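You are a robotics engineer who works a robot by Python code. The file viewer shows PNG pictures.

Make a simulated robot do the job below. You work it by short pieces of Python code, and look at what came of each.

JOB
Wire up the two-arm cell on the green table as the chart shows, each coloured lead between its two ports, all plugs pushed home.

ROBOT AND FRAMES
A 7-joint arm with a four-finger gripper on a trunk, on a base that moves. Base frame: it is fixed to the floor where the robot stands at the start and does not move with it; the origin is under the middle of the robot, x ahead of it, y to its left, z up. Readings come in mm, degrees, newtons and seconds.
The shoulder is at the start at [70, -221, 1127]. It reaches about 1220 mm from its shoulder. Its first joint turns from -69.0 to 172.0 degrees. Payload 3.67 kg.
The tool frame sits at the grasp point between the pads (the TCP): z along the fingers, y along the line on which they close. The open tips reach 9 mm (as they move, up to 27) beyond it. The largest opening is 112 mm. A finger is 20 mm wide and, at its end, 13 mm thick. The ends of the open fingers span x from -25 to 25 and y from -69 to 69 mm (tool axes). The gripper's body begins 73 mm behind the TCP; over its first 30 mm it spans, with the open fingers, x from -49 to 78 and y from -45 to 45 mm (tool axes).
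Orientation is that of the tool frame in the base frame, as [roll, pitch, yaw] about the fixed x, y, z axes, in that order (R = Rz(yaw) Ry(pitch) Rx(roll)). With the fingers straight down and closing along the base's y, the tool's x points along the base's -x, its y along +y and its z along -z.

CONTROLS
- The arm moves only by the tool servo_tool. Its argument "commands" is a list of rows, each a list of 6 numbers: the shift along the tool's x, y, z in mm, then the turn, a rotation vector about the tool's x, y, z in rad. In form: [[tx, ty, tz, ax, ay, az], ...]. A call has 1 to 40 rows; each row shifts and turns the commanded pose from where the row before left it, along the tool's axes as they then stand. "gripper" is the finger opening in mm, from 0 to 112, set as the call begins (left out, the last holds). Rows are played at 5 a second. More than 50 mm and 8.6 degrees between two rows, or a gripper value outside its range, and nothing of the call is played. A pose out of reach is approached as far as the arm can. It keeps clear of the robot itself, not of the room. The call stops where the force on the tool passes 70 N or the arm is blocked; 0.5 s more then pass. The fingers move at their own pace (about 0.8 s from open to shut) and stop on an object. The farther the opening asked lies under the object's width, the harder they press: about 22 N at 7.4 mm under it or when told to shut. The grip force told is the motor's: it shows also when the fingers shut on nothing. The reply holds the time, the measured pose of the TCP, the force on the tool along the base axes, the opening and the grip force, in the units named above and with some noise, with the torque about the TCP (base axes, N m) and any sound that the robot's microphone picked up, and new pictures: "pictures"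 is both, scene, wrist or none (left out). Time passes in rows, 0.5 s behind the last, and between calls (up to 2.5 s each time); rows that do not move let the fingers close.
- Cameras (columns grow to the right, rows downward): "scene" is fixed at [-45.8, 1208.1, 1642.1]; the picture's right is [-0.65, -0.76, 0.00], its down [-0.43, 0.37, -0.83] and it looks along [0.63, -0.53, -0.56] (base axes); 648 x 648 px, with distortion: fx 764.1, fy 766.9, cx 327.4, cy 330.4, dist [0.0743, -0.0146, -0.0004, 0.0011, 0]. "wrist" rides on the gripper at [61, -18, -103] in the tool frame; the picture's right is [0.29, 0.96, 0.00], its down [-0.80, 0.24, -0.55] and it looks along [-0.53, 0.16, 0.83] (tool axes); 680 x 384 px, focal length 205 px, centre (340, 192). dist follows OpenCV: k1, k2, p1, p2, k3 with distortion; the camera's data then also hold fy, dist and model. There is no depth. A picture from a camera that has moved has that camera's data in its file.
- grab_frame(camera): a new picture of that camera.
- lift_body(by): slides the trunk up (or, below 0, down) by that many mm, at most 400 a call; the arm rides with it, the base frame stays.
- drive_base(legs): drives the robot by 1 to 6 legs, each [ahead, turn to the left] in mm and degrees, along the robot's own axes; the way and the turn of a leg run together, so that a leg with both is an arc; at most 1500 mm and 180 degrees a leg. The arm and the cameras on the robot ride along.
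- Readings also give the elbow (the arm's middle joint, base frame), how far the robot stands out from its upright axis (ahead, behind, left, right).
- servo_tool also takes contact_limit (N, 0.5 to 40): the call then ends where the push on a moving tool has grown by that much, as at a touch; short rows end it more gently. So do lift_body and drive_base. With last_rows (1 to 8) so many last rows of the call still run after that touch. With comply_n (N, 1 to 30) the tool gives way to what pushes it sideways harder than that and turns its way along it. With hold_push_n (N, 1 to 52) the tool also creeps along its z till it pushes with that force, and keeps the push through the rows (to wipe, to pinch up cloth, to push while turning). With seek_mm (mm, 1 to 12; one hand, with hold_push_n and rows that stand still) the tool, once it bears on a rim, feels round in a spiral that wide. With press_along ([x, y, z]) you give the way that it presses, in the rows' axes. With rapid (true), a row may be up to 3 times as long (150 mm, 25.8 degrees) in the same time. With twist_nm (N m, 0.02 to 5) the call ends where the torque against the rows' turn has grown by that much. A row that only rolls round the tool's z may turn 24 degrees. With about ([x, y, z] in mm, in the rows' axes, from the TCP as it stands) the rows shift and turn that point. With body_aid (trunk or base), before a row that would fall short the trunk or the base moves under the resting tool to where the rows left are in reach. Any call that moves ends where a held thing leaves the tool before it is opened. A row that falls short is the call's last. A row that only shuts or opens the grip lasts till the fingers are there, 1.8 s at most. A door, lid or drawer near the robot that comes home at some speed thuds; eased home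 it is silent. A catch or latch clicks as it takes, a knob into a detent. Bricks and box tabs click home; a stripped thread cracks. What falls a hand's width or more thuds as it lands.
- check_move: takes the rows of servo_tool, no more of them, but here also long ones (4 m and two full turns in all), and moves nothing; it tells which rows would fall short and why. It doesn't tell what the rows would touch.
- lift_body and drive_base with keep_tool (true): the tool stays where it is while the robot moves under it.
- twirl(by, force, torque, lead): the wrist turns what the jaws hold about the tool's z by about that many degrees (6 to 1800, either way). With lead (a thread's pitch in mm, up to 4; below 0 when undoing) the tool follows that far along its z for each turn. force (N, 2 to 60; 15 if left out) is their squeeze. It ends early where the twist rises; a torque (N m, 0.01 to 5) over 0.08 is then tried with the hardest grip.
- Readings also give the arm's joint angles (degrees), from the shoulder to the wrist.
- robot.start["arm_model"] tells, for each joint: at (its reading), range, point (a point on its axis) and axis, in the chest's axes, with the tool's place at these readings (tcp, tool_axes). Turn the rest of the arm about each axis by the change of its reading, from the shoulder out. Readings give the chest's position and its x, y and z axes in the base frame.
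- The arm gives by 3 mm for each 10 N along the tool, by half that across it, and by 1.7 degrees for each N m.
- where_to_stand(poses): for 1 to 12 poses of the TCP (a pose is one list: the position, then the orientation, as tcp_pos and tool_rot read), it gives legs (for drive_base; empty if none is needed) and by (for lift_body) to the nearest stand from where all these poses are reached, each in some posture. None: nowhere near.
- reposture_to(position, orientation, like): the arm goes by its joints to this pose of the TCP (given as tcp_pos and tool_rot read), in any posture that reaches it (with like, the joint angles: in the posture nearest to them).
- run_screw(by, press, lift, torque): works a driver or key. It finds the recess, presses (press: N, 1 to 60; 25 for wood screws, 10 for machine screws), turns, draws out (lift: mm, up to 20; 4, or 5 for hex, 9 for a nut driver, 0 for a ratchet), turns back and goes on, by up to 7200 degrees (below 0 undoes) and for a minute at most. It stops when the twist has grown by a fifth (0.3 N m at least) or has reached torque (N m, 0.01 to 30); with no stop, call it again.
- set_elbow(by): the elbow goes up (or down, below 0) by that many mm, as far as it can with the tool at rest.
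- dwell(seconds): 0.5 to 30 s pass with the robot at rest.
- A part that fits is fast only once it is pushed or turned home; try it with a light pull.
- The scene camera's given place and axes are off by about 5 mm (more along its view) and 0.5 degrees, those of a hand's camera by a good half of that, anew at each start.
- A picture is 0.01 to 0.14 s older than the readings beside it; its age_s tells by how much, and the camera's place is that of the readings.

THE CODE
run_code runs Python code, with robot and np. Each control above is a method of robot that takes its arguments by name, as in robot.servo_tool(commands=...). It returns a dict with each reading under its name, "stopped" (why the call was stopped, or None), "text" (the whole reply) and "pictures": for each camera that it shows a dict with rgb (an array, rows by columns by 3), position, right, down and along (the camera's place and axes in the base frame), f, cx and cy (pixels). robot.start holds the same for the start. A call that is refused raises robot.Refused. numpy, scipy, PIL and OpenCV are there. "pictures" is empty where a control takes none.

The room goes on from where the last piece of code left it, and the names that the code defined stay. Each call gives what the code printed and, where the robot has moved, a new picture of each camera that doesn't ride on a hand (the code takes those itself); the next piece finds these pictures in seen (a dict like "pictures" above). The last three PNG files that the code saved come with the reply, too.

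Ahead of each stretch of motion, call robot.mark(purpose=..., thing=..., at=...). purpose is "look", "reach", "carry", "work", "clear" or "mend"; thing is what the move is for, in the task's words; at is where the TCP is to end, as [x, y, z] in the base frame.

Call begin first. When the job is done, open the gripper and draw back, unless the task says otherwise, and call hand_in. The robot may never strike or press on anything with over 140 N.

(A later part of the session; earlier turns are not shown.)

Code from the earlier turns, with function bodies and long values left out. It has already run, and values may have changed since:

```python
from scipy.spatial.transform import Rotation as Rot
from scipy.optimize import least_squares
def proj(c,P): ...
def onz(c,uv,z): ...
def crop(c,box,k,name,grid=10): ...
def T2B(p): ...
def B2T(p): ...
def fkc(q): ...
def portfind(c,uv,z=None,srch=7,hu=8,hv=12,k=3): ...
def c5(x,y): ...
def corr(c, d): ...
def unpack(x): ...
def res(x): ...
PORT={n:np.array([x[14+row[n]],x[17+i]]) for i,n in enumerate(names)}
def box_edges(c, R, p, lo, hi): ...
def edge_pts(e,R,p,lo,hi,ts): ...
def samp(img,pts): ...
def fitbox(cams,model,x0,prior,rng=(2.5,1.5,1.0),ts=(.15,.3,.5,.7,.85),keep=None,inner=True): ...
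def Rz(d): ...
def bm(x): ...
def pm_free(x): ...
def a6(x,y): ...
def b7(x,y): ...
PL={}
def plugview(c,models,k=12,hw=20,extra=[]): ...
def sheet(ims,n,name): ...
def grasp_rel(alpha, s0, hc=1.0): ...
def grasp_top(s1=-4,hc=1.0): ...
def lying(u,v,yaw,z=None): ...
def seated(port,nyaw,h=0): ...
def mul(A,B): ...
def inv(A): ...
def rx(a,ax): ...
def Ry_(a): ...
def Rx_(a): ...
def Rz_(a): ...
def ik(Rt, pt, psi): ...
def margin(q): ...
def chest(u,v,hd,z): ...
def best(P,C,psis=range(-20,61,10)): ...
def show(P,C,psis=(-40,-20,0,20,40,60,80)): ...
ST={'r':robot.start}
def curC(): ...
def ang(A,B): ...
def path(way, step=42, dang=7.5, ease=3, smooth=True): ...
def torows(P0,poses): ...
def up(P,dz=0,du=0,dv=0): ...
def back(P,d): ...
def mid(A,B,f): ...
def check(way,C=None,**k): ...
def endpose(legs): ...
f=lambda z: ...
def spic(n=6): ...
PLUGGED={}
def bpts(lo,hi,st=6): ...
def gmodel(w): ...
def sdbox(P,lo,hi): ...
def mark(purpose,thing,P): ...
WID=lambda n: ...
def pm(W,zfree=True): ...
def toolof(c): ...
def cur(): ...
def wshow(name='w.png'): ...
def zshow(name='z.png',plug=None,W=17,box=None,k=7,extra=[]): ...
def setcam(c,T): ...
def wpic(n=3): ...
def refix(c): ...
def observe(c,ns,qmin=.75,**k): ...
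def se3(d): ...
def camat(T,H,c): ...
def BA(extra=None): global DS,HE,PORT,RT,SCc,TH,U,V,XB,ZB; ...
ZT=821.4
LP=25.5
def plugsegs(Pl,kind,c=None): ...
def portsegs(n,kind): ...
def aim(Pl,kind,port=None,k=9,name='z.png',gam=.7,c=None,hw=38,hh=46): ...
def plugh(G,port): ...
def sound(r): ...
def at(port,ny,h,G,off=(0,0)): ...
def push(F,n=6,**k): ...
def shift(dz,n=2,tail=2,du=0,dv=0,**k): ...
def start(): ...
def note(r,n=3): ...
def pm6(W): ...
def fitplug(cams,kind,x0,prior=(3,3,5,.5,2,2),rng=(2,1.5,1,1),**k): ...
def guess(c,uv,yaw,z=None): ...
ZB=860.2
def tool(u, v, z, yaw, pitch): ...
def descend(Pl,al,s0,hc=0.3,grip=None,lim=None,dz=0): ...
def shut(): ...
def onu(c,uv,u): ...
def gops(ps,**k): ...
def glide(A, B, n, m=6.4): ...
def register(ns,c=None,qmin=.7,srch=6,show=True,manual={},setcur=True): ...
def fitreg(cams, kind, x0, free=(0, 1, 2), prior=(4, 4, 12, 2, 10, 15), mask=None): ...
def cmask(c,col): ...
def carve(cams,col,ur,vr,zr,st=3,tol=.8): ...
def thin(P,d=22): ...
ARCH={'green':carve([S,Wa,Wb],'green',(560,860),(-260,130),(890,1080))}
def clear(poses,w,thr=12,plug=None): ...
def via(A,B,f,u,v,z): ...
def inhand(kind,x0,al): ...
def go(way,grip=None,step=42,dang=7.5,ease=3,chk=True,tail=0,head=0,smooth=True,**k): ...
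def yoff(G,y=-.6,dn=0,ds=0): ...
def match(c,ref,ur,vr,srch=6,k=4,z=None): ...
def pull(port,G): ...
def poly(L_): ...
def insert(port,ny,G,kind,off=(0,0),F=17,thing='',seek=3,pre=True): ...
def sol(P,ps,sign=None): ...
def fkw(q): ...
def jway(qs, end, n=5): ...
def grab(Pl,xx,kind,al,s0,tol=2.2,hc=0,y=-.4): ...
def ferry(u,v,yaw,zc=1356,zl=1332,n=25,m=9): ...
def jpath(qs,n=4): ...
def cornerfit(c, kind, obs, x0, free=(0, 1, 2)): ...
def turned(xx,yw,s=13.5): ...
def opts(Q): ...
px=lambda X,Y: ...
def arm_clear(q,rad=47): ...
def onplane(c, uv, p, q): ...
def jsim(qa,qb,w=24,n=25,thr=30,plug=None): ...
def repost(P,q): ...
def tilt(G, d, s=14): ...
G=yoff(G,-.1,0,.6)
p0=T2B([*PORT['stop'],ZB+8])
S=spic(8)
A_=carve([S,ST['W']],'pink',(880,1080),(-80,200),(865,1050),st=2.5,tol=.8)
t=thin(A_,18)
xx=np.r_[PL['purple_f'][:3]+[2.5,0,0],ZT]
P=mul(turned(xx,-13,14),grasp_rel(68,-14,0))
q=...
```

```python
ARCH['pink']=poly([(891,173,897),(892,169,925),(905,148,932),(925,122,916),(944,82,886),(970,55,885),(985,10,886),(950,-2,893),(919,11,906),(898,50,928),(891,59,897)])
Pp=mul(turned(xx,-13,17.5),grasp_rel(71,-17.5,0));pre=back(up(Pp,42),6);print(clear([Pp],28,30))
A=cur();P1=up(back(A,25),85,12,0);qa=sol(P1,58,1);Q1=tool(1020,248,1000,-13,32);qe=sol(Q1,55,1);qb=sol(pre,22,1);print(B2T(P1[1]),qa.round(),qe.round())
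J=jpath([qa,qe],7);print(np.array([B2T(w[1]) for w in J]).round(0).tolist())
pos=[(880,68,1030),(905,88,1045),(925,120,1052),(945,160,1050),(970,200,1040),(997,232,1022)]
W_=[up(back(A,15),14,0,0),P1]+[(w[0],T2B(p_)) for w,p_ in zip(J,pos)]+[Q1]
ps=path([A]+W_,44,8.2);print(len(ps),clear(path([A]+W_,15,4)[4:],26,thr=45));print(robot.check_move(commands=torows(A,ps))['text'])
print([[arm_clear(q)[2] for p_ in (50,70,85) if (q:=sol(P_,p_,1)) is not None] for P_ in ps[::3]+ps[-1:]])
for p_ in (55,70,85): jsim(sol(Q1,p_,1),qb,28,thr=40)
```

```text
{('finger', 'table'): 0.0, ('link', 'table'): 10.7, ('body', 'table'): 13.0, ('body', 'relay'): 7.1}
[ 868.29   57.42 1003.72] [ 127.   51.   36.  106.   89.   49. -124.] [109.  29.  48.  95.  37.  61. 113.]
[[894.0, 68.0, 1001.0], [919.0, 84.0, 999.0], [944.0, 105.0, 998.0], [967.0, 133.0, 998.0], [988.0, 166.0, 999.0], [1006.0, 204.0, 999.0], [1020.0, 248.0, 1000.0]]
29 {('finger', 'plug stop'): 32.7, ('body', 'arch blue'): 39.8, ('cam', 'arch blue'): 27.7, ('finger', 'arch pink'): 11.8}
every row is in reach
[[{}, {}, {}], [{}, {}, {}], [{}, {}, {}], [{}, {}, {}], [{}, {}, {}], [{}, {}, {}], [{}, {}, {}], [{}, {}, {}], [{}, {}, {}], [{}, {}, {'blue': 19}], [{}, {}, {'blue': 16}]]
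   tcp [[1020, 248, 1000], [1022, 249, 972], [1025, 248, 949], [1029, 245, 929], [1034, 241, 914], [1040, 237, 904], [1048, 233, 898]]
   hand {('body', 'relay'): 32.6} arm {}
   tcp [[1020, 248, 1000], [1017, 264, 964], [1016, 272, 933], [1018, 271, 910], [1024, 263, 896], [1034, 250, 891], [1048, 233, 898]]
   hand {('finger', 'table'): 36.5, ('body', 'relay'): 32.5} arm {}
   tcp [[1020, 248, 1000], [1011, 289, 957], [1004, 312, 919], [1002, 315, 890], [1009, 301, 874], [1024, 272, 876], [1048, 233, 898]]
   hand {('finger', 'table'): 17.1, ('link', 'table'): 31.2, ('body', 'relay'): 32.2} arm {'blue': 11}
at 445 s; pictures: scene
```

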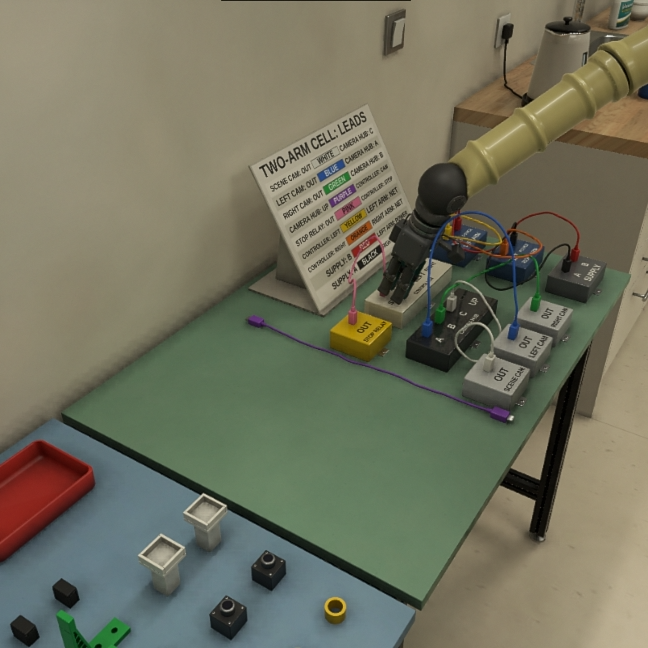

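```python
mark('reach','purple lead',Pp)
r=go(W_,grip=28,head=2,step=44,dang=8.2)
if r:
    q=np.array(r['joint angles']);print(arm_clear(q))
    for ps in (22,30): jsim(q,sol(pre,ps,1),28,thr=40)
    wshow();S=spic(6);crop(S,(280,180,540,380),4,'s.png')
```

```text
t 452.5 tcpT [1019.54  251.21 1001.3 ] F [-0.25 -0.13  0.2 ] M [ 0.03 -0.01  0.02] open 27.9 gf 0.2 q [91 37 74 96 28 72 97] stop None []
   rows 31 err [-0.46  3.21  1.3 ] [-0.51  0.8  -0.18] chest [-51.9, 345.3, 1246.2]
(array([ 602., -108., 1244.]), array([ 836.,  293., 1116.]), {})
   tcp [[1020, 250, 1001], [1014, 279, 960], [1009, 294, 925], [1009, 295, 899], [1015, 284, 884], [1028, 262, 883], [1048, 233, 898]]
   hand {('finger', 'table'): 26.1, ('link', 'table'): 39.7, ('body', 'relay'): 32.0} arm {'blue': 26}
   tcp [[1020, 250, 1001], [1017, 271, 966], [1015, 282, 936], [1017, 282, 912], [1023, 273, 897], [1033, 256, 892], [1048, 233, 898]]
   hand {('finger', 'table'): 37.1, ('body', 'relay'): 32.6} arm {'blue': 24}
at 453 s; pictures: scene, w.png, s.png
```

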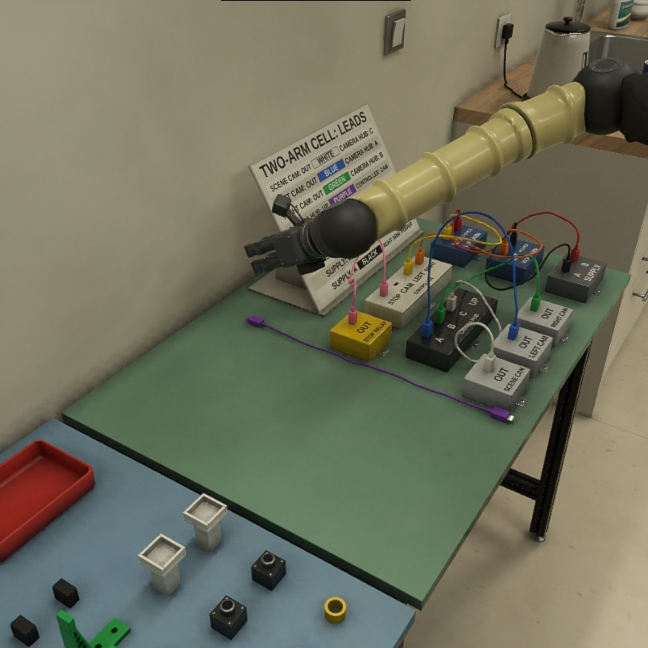

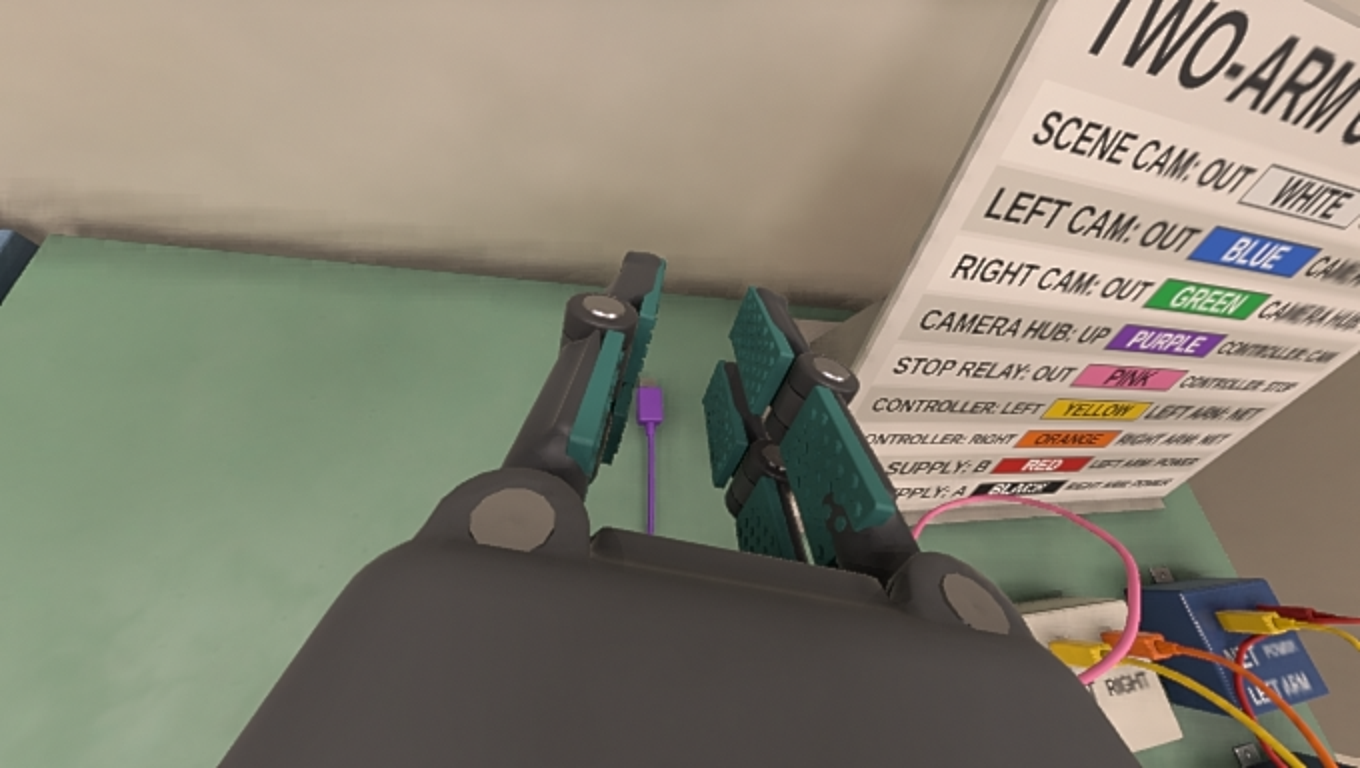

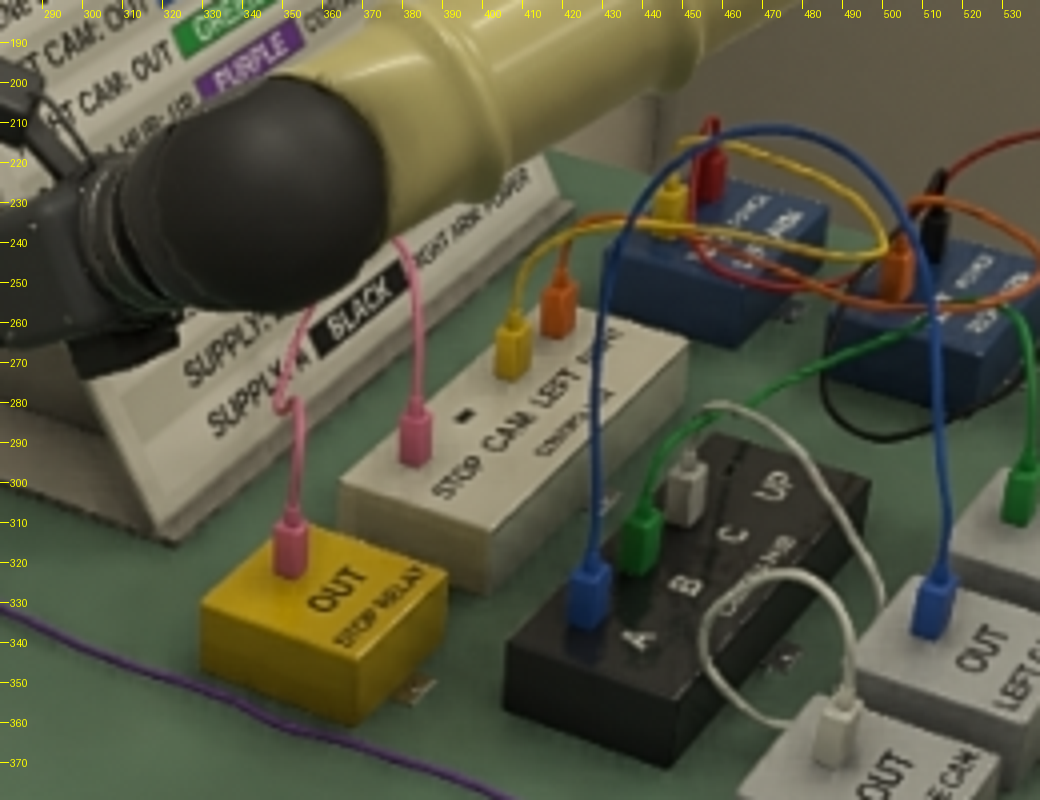

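```python
Wp=ST['W'];Sp=S
A_=carve([seen_S:=S,Wp],'pink',(880,1040),(-80,200),(865,1050),st=2.5,tol=.8);t=thin(A_,16);print(t[np.argsort(t[:,1])].round().astype(int).tolist())
r=repost(pre,sol(pre,26,1))
Pl,xx=fitreg([ST['W']],'usb',xx);aim(Pl,'usb',k=7);wshow()
```

```text
[[974, -79, 876], [971, -73, 885], [966, -62, 894], [922, 18, 942], [916, 26, 943], [982, 30, 865], [910, 37, 943], [979, 41, 865], [903, 43, 934], [974, 52, 869]]
t 455.1 tcpT [1047.48  232.89  897.9 ] F [0.22 0.04 0.1 ] M [-0.02 -0.    0.  ] open 27.9 gf 0.0 q [ 91  30  56  88  11  68 119] stop None []
   err [-0.13 -0.04  0.22] (array([ 624.,  -57., 1233.]), array([844., 280., 969.]), {'blue': -39})
   fit [1087.91  225.59   -0.6   821.4     0.      0.  ] 0.34
at 455 s; pictures: scene, z.png, w.png
```

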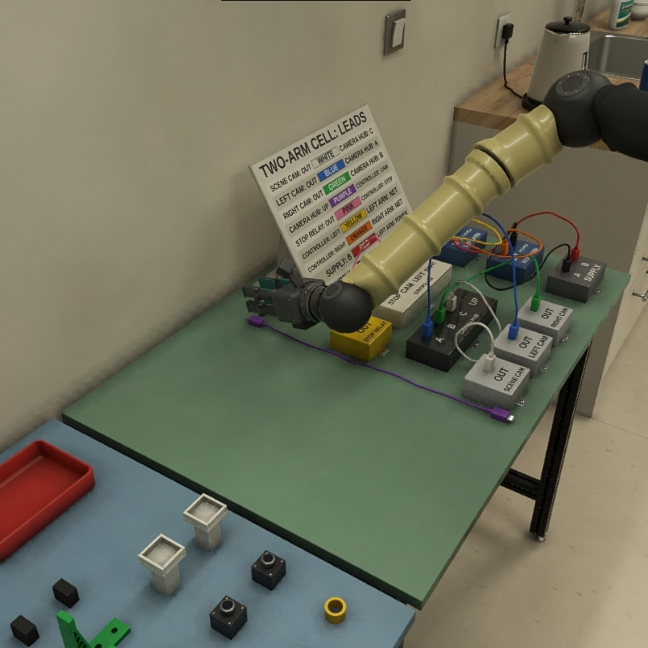

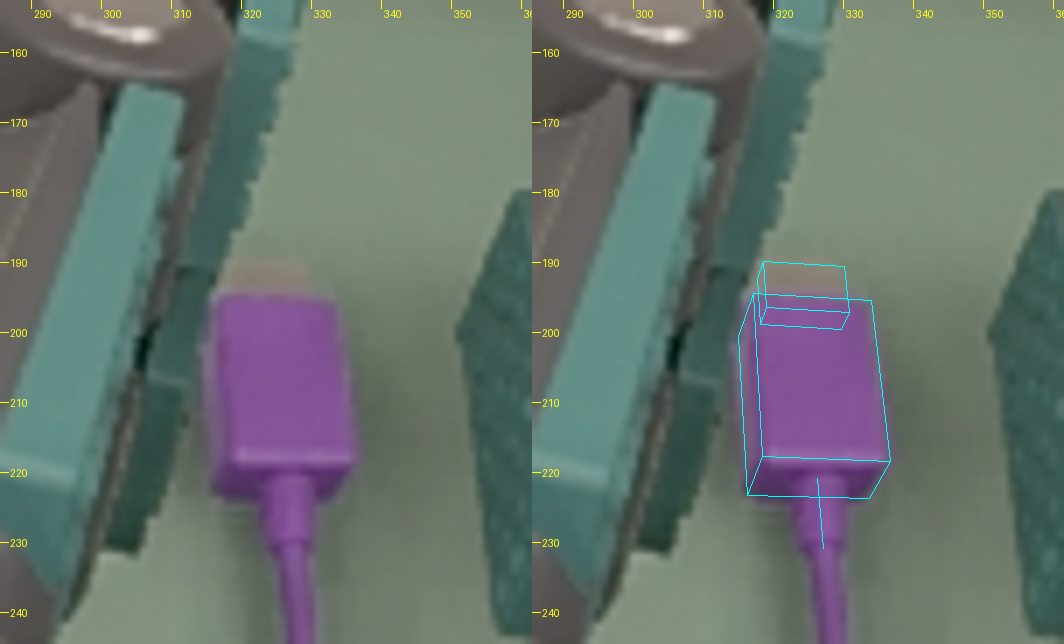

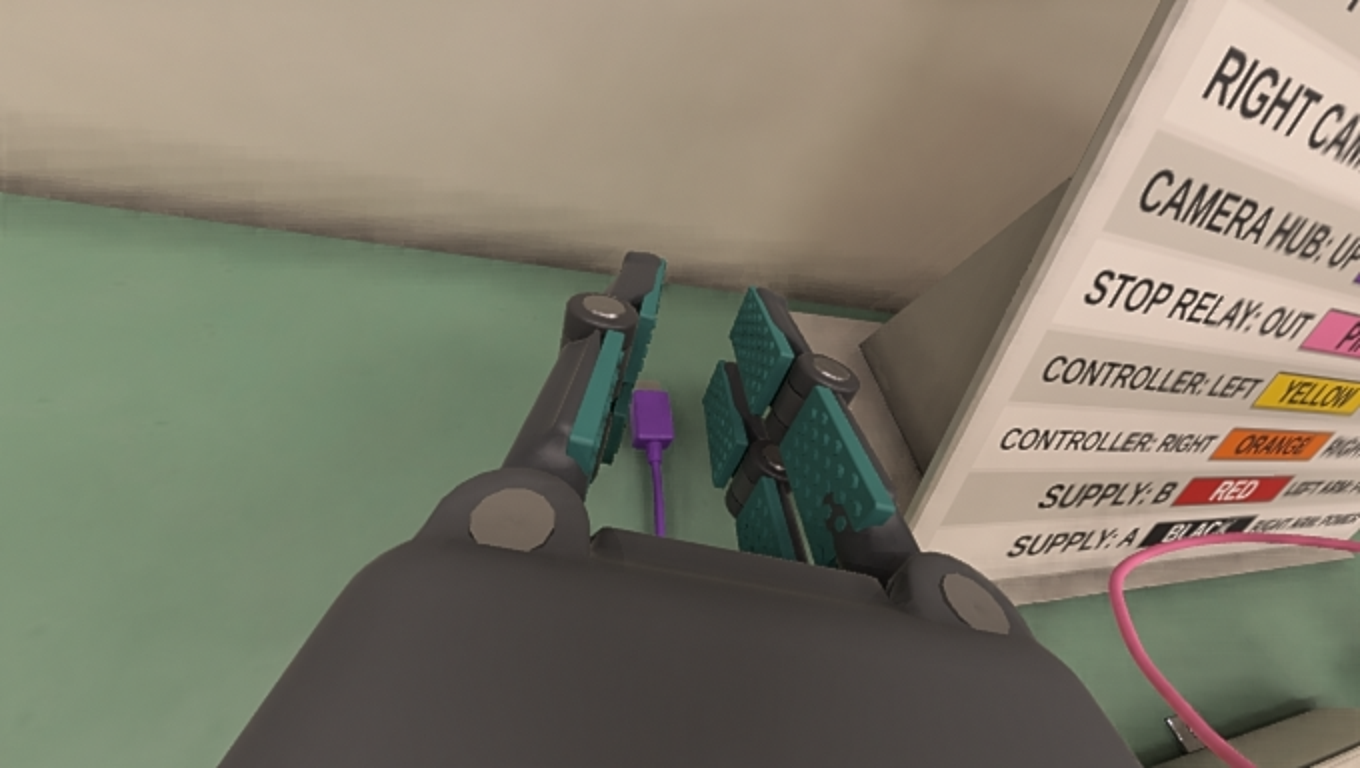

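```python
r=note(robot.set_elbow(by=120));print(arm_clear(np.array(r['joint angles'])))
Pl,xx=fitreg([ST['W']],'usb',xx)
Pt=turned(xx,-14,17);print(clear([mul(Pt,grasp_rel(71,-17,0))],28,20))
G=grab(Pt,xx,'usb',71,-17,y=0.2,tol=1.8)
print(arm_clear(np.array(ST['r']['joint angles'])))
```

```text
t 456.8 tcpT [1048.07  227.5   894.4 ] F [-0.51 -1.   -0.3 ] M [ 0.03 -0.04  0.04] open 27.9 gf 0.0 q [106  15  26  88  22  61 144] stop None []
(array([ 646.,   60., 1351.]), array([845., 273., 968.]), {'blue': 29})
   fit [1086.91  223.01   -6.84  821.4     0.      0.  ] 0.71
{('finger', 'table'): 0.0, ('link', 'table'): 10.7, ('body', 'table'): 13.0, ('body', 'relay'): 7.1}
t 459.0 tcpT [1052.54  234.83  856.1 ] F [-0.59 -0.24  0.7 ] M [-0.02 -0.    0.01] open 27.9 gf 0.2 q [102  13  26  84  23  61 144] stop None ['mean force: [-0.08, 0.02, -0.05]']
   rows 8 err [-0.89  5.66  2.37] [-0.11 -0.2  -0.34] chest [-52.8, 344.4, 1247.6]
   fit [1086.68  227.37   -0.89  821.4     0.      0.  ] 0.35
   corner in plug frame [-17.75   2.88  -3.19] yaw off -13.1
NOT CLOSED
(array([ 652.,   80., 1320.]), array([849., 285., 931.]), {'blue': 25})
at 459 s; pictures: scene, z0.png
```

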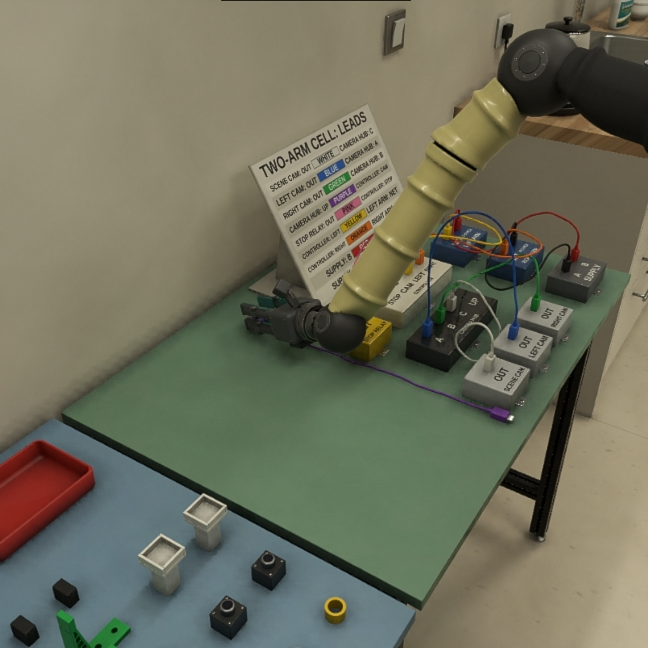

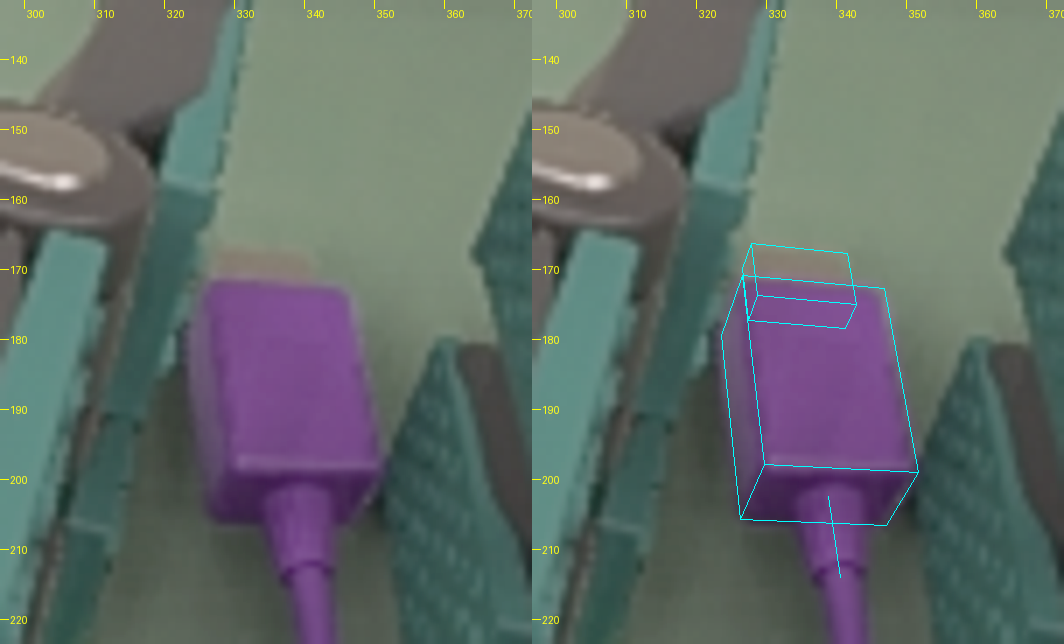

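```python
Pl,xx=fitreg([ST['W']],'usb',[1086.7,227.4,-.9,ZT])
P=mul(turned(xx,-13,16.8),grasp_rel(71,-16.8,0.2));P=up(P,0,0,.8);ST['cmd']=None
go([P],step=4,ease=0,tail=2)
G,c_=inhand('usb',xx,71)
if abs(c_[0]+16.8)<1.8 and c_[2]<-3.8 and abs(c_[1])<3:
    G=yoff(G,.2);shut();aim(mul(cur(),inv(G)),'usb',k=7)
```

```text
fit [1086.68  227.38   -0.87  821.4     0.      0.  ] 0.35
t 460.0 tcpT [1053.99  231.27  854.8 ] F [ 0.04 -0.22 -0.1 ] M [0.03 0.01 0.03] open 27.9 gf 0.0 q [102  13  26  84  21  61 145] stop None ['mean force: [0.78, 0.04, -0.33]']
   rows 3 err [ 0.77 -1.01  0.87] [-0.16 -0.1  -0.05] chest [-52.8, 344.3, 1247.6]
   fit [1087.4   226.58   -2.21  821.4     0.      0.  ] 0.41
   corner in plug frame [-16.84   0.11  -4.46] yaw off -10.9
t 461.2 tcpT [1053.78  231.65  855.3 ] F [-0.52 -0.68  0.3 ] M [ 0.01  0.03 -0.02] open 18.4 gf 22.1 q [102  13  26  84  21  61 145] stop None ['mean force: [-0.09, 0.18, 0.55]']
at 461 s; pictures: scene, z0.png, z.png
```

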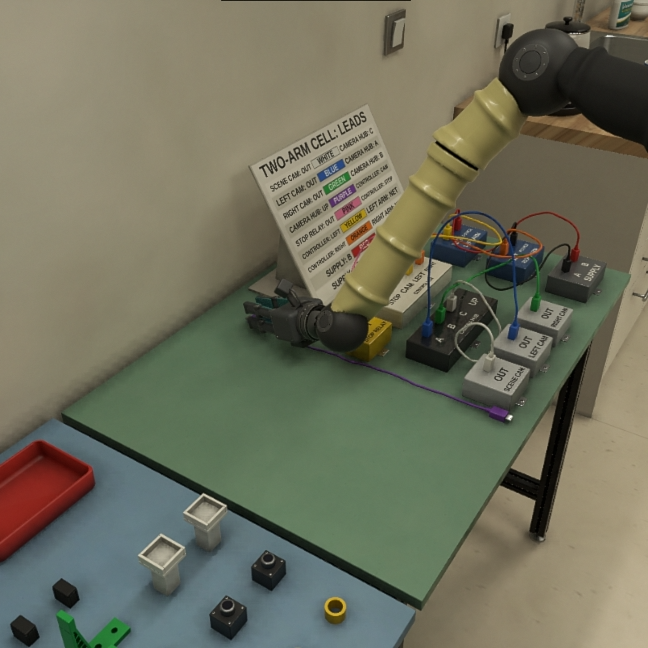

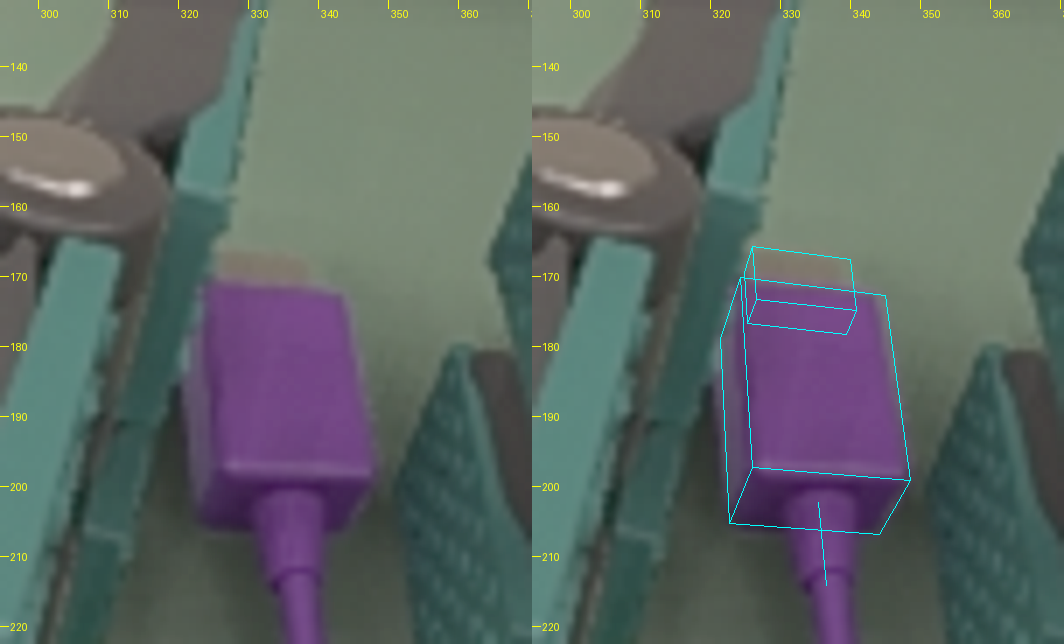

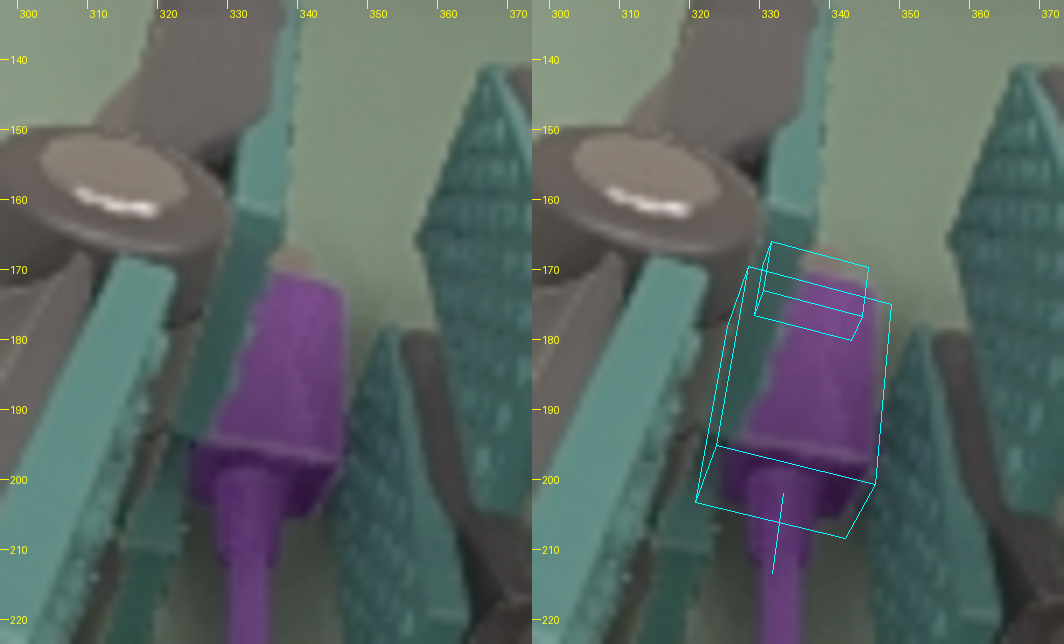

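```python
G=yoff(G,0,0,2.2)
def drag(ps,r0,L_=458):
    r=np.array(r0,float);tr=[]
    for P_ in ps:
        Q=mul(P_,inv(G));e=B2T(Q[1]-Q[0][:,0]*LP);h=e[2]-ZT-5;H=np.sqrt(max(L_**2-h*h,1));d=e[:2]-r;n=np.linalg.norm(d)
        if n>H: r=r+d/n*(n-H)
        tr.append(np.r_[r,np.degrees(np.arctan2(d[1],d[0])),n-H])
    return np.array(tr)
A=start()
for way in ([up(A,40,-4,4),tool(1030,380,985,10,22),tool(1005,540,1090,30,30),tool(1010,620,1130,42,34)],
            [up(A,40,-4,4),tool(1010,400,975,12,22),tool(985,560,1060,35,28),tool(1000,650,1100,48,32)],
            [up(A,40,-4,4),tool(990,420,965,15,22),tool(950,580,1040,42,28),tool(975,665,1090,52,32)]):
    t=drag(path([A]+way,5,2,0),(593,226));print(t[::len(t)//6].round().tolist(),t[-1].round())
```

```text
[[606.0, 226.0, 0.0, 13.0], [606.0, 226.0, 5.0, -3.0], [613.0, 228.0, 14.0, 1.0], [635.0, 235.0, 23.0, 2.0], [665.0, 251.0, 32.0, 3.0], [708.0, 283.0, 40.0, 4.0], [760.0, 334.0, 48.0, 5.0]] [771. 346.  49.   5.]
[[606.0, 226.0, 0.0, 13.0], [606.0, 226.0, 5.0, -8.0], [606.0, 226.0, 16.0, -5.0], [619.0, 232.0, 26.0, 2.0], [650.0, 251.0, 36.0, 3.0], [697.0, 291.0, 44.0, 4.0], [752.0, 351.0, 50.0, 5.0]] [755. 355.  50.   5.]
[[606.0, 226.0, 0.0, 13.0], [606.0, 226.0, 6.0, -12.0], [606.0, 226.0, 18.0, -16.0], [606.0, 226.0, 29.0, 0.0], [629.0, 243.0, 40.0, 2.0], [678.0, 292.0, 48.0, 5.0]] [734. 359.  52.   5.]
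at 461 s; pictures: none, as the robot has not moved
```

```python
way=[up(A,40,-4,4),tool(1020,400,975,12,22),tool(1008,570,1060,34,28),tool(1030,675,1105,48,32)]
t=drag(path([A]+way,5,2,0),(593,226));print(t[-1].round())
ps=path([A]+way,28,6,4);print(len(ps),clear(ps[1:],18,30,G))
mark('carry','purple lead to CONTROLLER CAM',at('cam',0,1,G))
r=go(way,step=28,dang=6,ease=4)
if r:
    S=spic(4);crop(S,(150,250,450,480),4,'s.png');aim(mul(cur(),inv(G)),'usb',k=7)
```

```text
[790. 380.  51.   5.]
23 {('finger', 'table'): 20.7, ('body', 'relay'): 19.6}
t 466.1 tcpT [1028.82  675.87 1107.9 ] F [ 0.13 -0.25 -0.7 ] M [-0.03 -0.   -0.01] open 18.4 gf 21.9 q [117  -4  36  70  13   1 131] stop None []
   rows 23 err [-1.18  0.87  2.9 ] [-0.16  0.3  -0.02] chest [-53.2, 344.9, 1247.6]
at 466 s; pictures: scene, s.png, z.png
```

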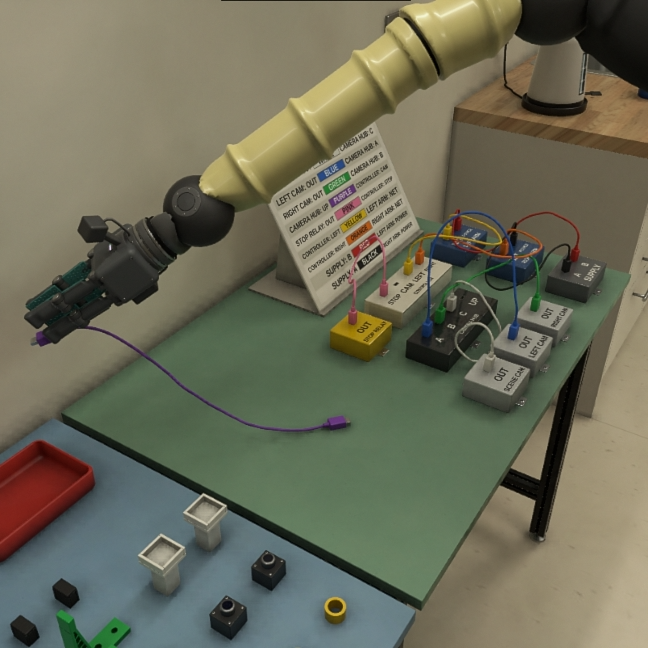

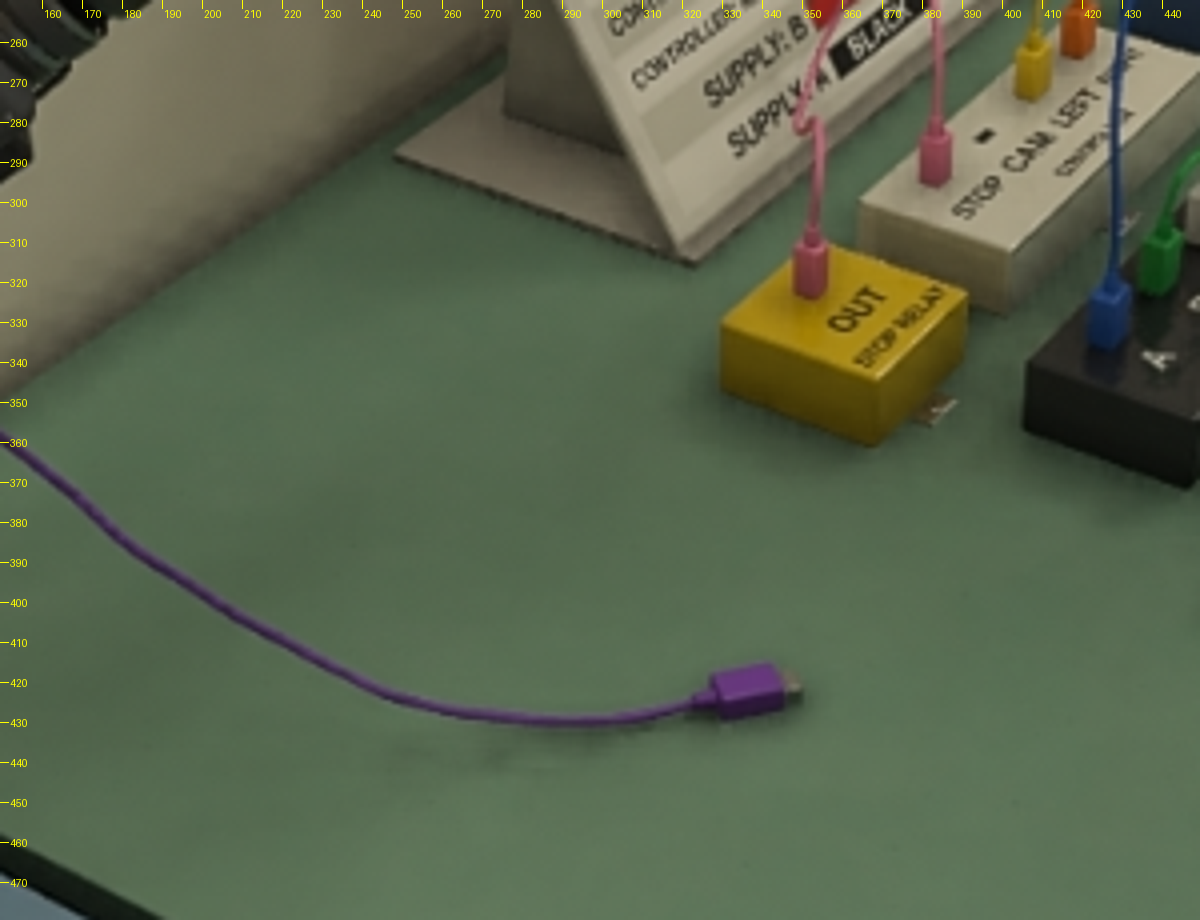

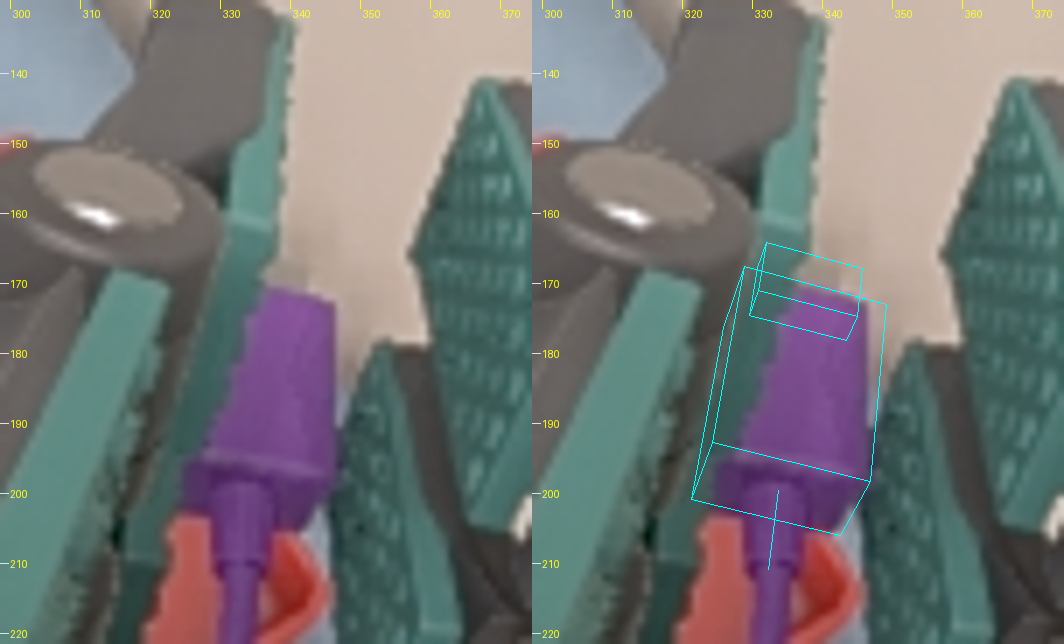

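```python
x0=B2T(onz(S,(344,422),ZT+5));Pl,xx=fitreg([S],'usb',[x0[0],x0[1],230,ZT])
def handfit(G,obs,free=(0,1,5)):
    c=ST['W'];P0=mul(cur(),inv(G));free=list(free)
    def PP(z):
        x=np.zeros(6);x[free]=z;return mul(P0,mul((np.eye(3),np.array([-20.,0,0])),mul((Rot.from_rotvec(np.radians(x[3:])).as_matrix(),x[:3]),(np.eye(3),np.array([20.,0,0])))))
    def rf(z):
        R,p=PP(z);return np.r_[(proj(c,np.array([o[0] for o in obs],float)@R.T+p)-np.array([o[1] for o in obs])).ravel(),z*.03]
    s_=least_squares(rf,np.zeros(len(free)));print('   handfit',s_.x,s_.fun.round(1));return mul(inv(PP(s_.x)),cur())
box=aim(mul(cur(),inv(G)),'usb',k=7);px=lambda X,Y:(box[0]+X/7-.5,box[1]+Y/7-.5)
obs=[((0,-8.2,5.2),px(336,302)),((-LP,-8.2,5.2),px(337,474)),((-LP,-8.2,-5.2),px(306,533))]
G2=handfit(G,obs);aim(mul(cur(),inv(G2)),'usb',k=7)
aim(mul(cur(),inv(G2)),'usb',c=S,name='z1.png',k=10,hw=26,hh=24)
```

```text
fit [781.01 377.5  231.32 821.4    0.     0.  ] 0.27
   handfit [-0.16  0.32  4.1 ] [ 0.1 -0.4 -0.2  0.7  0.2 -0.4 -0.   0.   0.1]
at 466 s; pictures: z.png, z1.png
```

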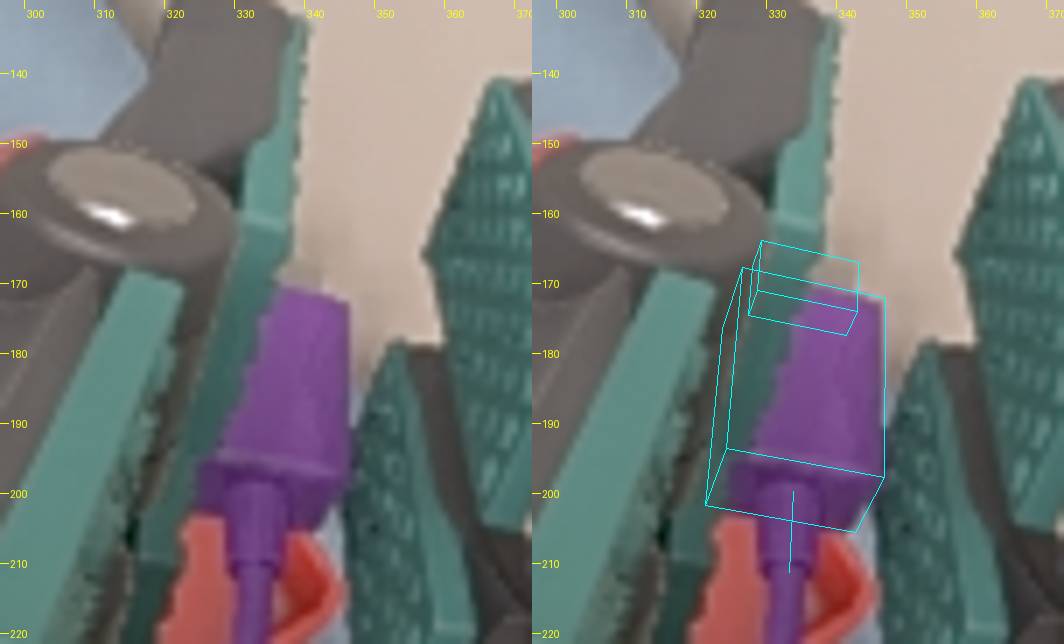

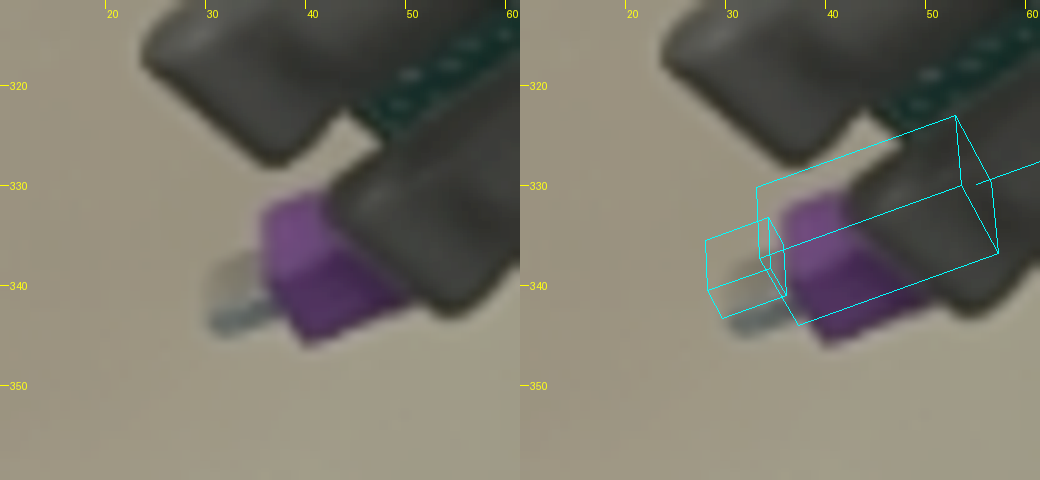

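```python
G=G2
ARCH['pink']=poly([(891,173,897),(892,169,925),(905,148,932),(925,122,916),(950,85,886),(979,41,866),(985,-10,870),(968,-40,895),(940,-12,930),(922,18,942),(910,37,943),(898,52,925),(891,59,897)])
A=start();B=up(at('cam',0,19,G),0,-40);print(B2T(B[1]))
W_=[via(A,B,.2,1075,540,1140),via(A,B,.42,1072,350,1150),via(A,B,.7,990,160,1135),via(A,B,.95,900,40,1055),up(B,50,2,3),B]
t=drag(path([A]+W_,5,2,0),(797,397));print(t[::len(t)//7].round().tolist(),t[-1].round())
ps=path([A]+W_,32,6.5,4);print(len(ps),clear(path([A]+W_,12,4),18,30,G));print(clear(path([B,at('cam',0,14,G),at('cam',0,0,G)],5),28,30,G))
r=go(W_,step=32,dang=6.5,ease=4,tail=3)
if r:
    wshow();S=spic(6);crop(S,(260,200,520,470),4,'s.png');aim(mul(cur(),inv(G)),'usb','cam',k=7)
```

```text
[879.27   9.68 915.16]
[[797.0, 397.0, 49.0, -18.0], [797.0, 397.0, 31.0, -44.0], [797.0, 397.0, 9.0, -72.0], [797.0, 397.0, -16.0, -84.0], [797.0, 397.0, -42.0, -78.0], [797.0, 397.0, -64.0, -48.0], [797.0, 397.0, -78.0, -37.0], [797.0, 397.0, -82.0, -55.0]] [797. 397. -82. -59.]
31 {('finger', 'plug left'): 17.7, ('finger', 'plug stop'): 18.9, ('link', 'plug stop'): 18.2, ('finger', 'ctl'): 20.1, ('link', 'plug left'): 22.8, ('finger', 'arch yellow'): 26.6, ('link', 'arch yellow'): 24.9, ('finger', 'arch pink'): 5.1, ('link', 'arch pink'): 1.1}
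{('finger', 'ctl'): 7.1, ('finger', 'plug left'): 12.7, ('finger', 'plug stop'): 12.6, ('link', 'plug left'): 16.8, ('link', 'plug stop'): 10.7, ('cam', 'chart'): 25.2, ('finger', 'arch yellow'): 22.3, ('link', 'arch yellow'): 20.2, ('finger', 'arch pink'): 5.5, ('link', 'arch pink'): 0.5}
t 473.3 tcpT [880.3    8.11 912.5 ] F [-0.28 -0.96  0.  ] M [ 0.01 -0.   -0.03] open 18.4 gf 21.9 q [115  -2 -24  77  19 -61 161] stop None ['mean force: [0.13, -0.29, -0.09]']
   rows 34 err [ 1.03 -1.57 -2.66] [0.18 0.14 0.15] chest [-52.7, 346.6, 1246.8]
at 473 s; pictures: scene, w.png, s.png, z.png
```

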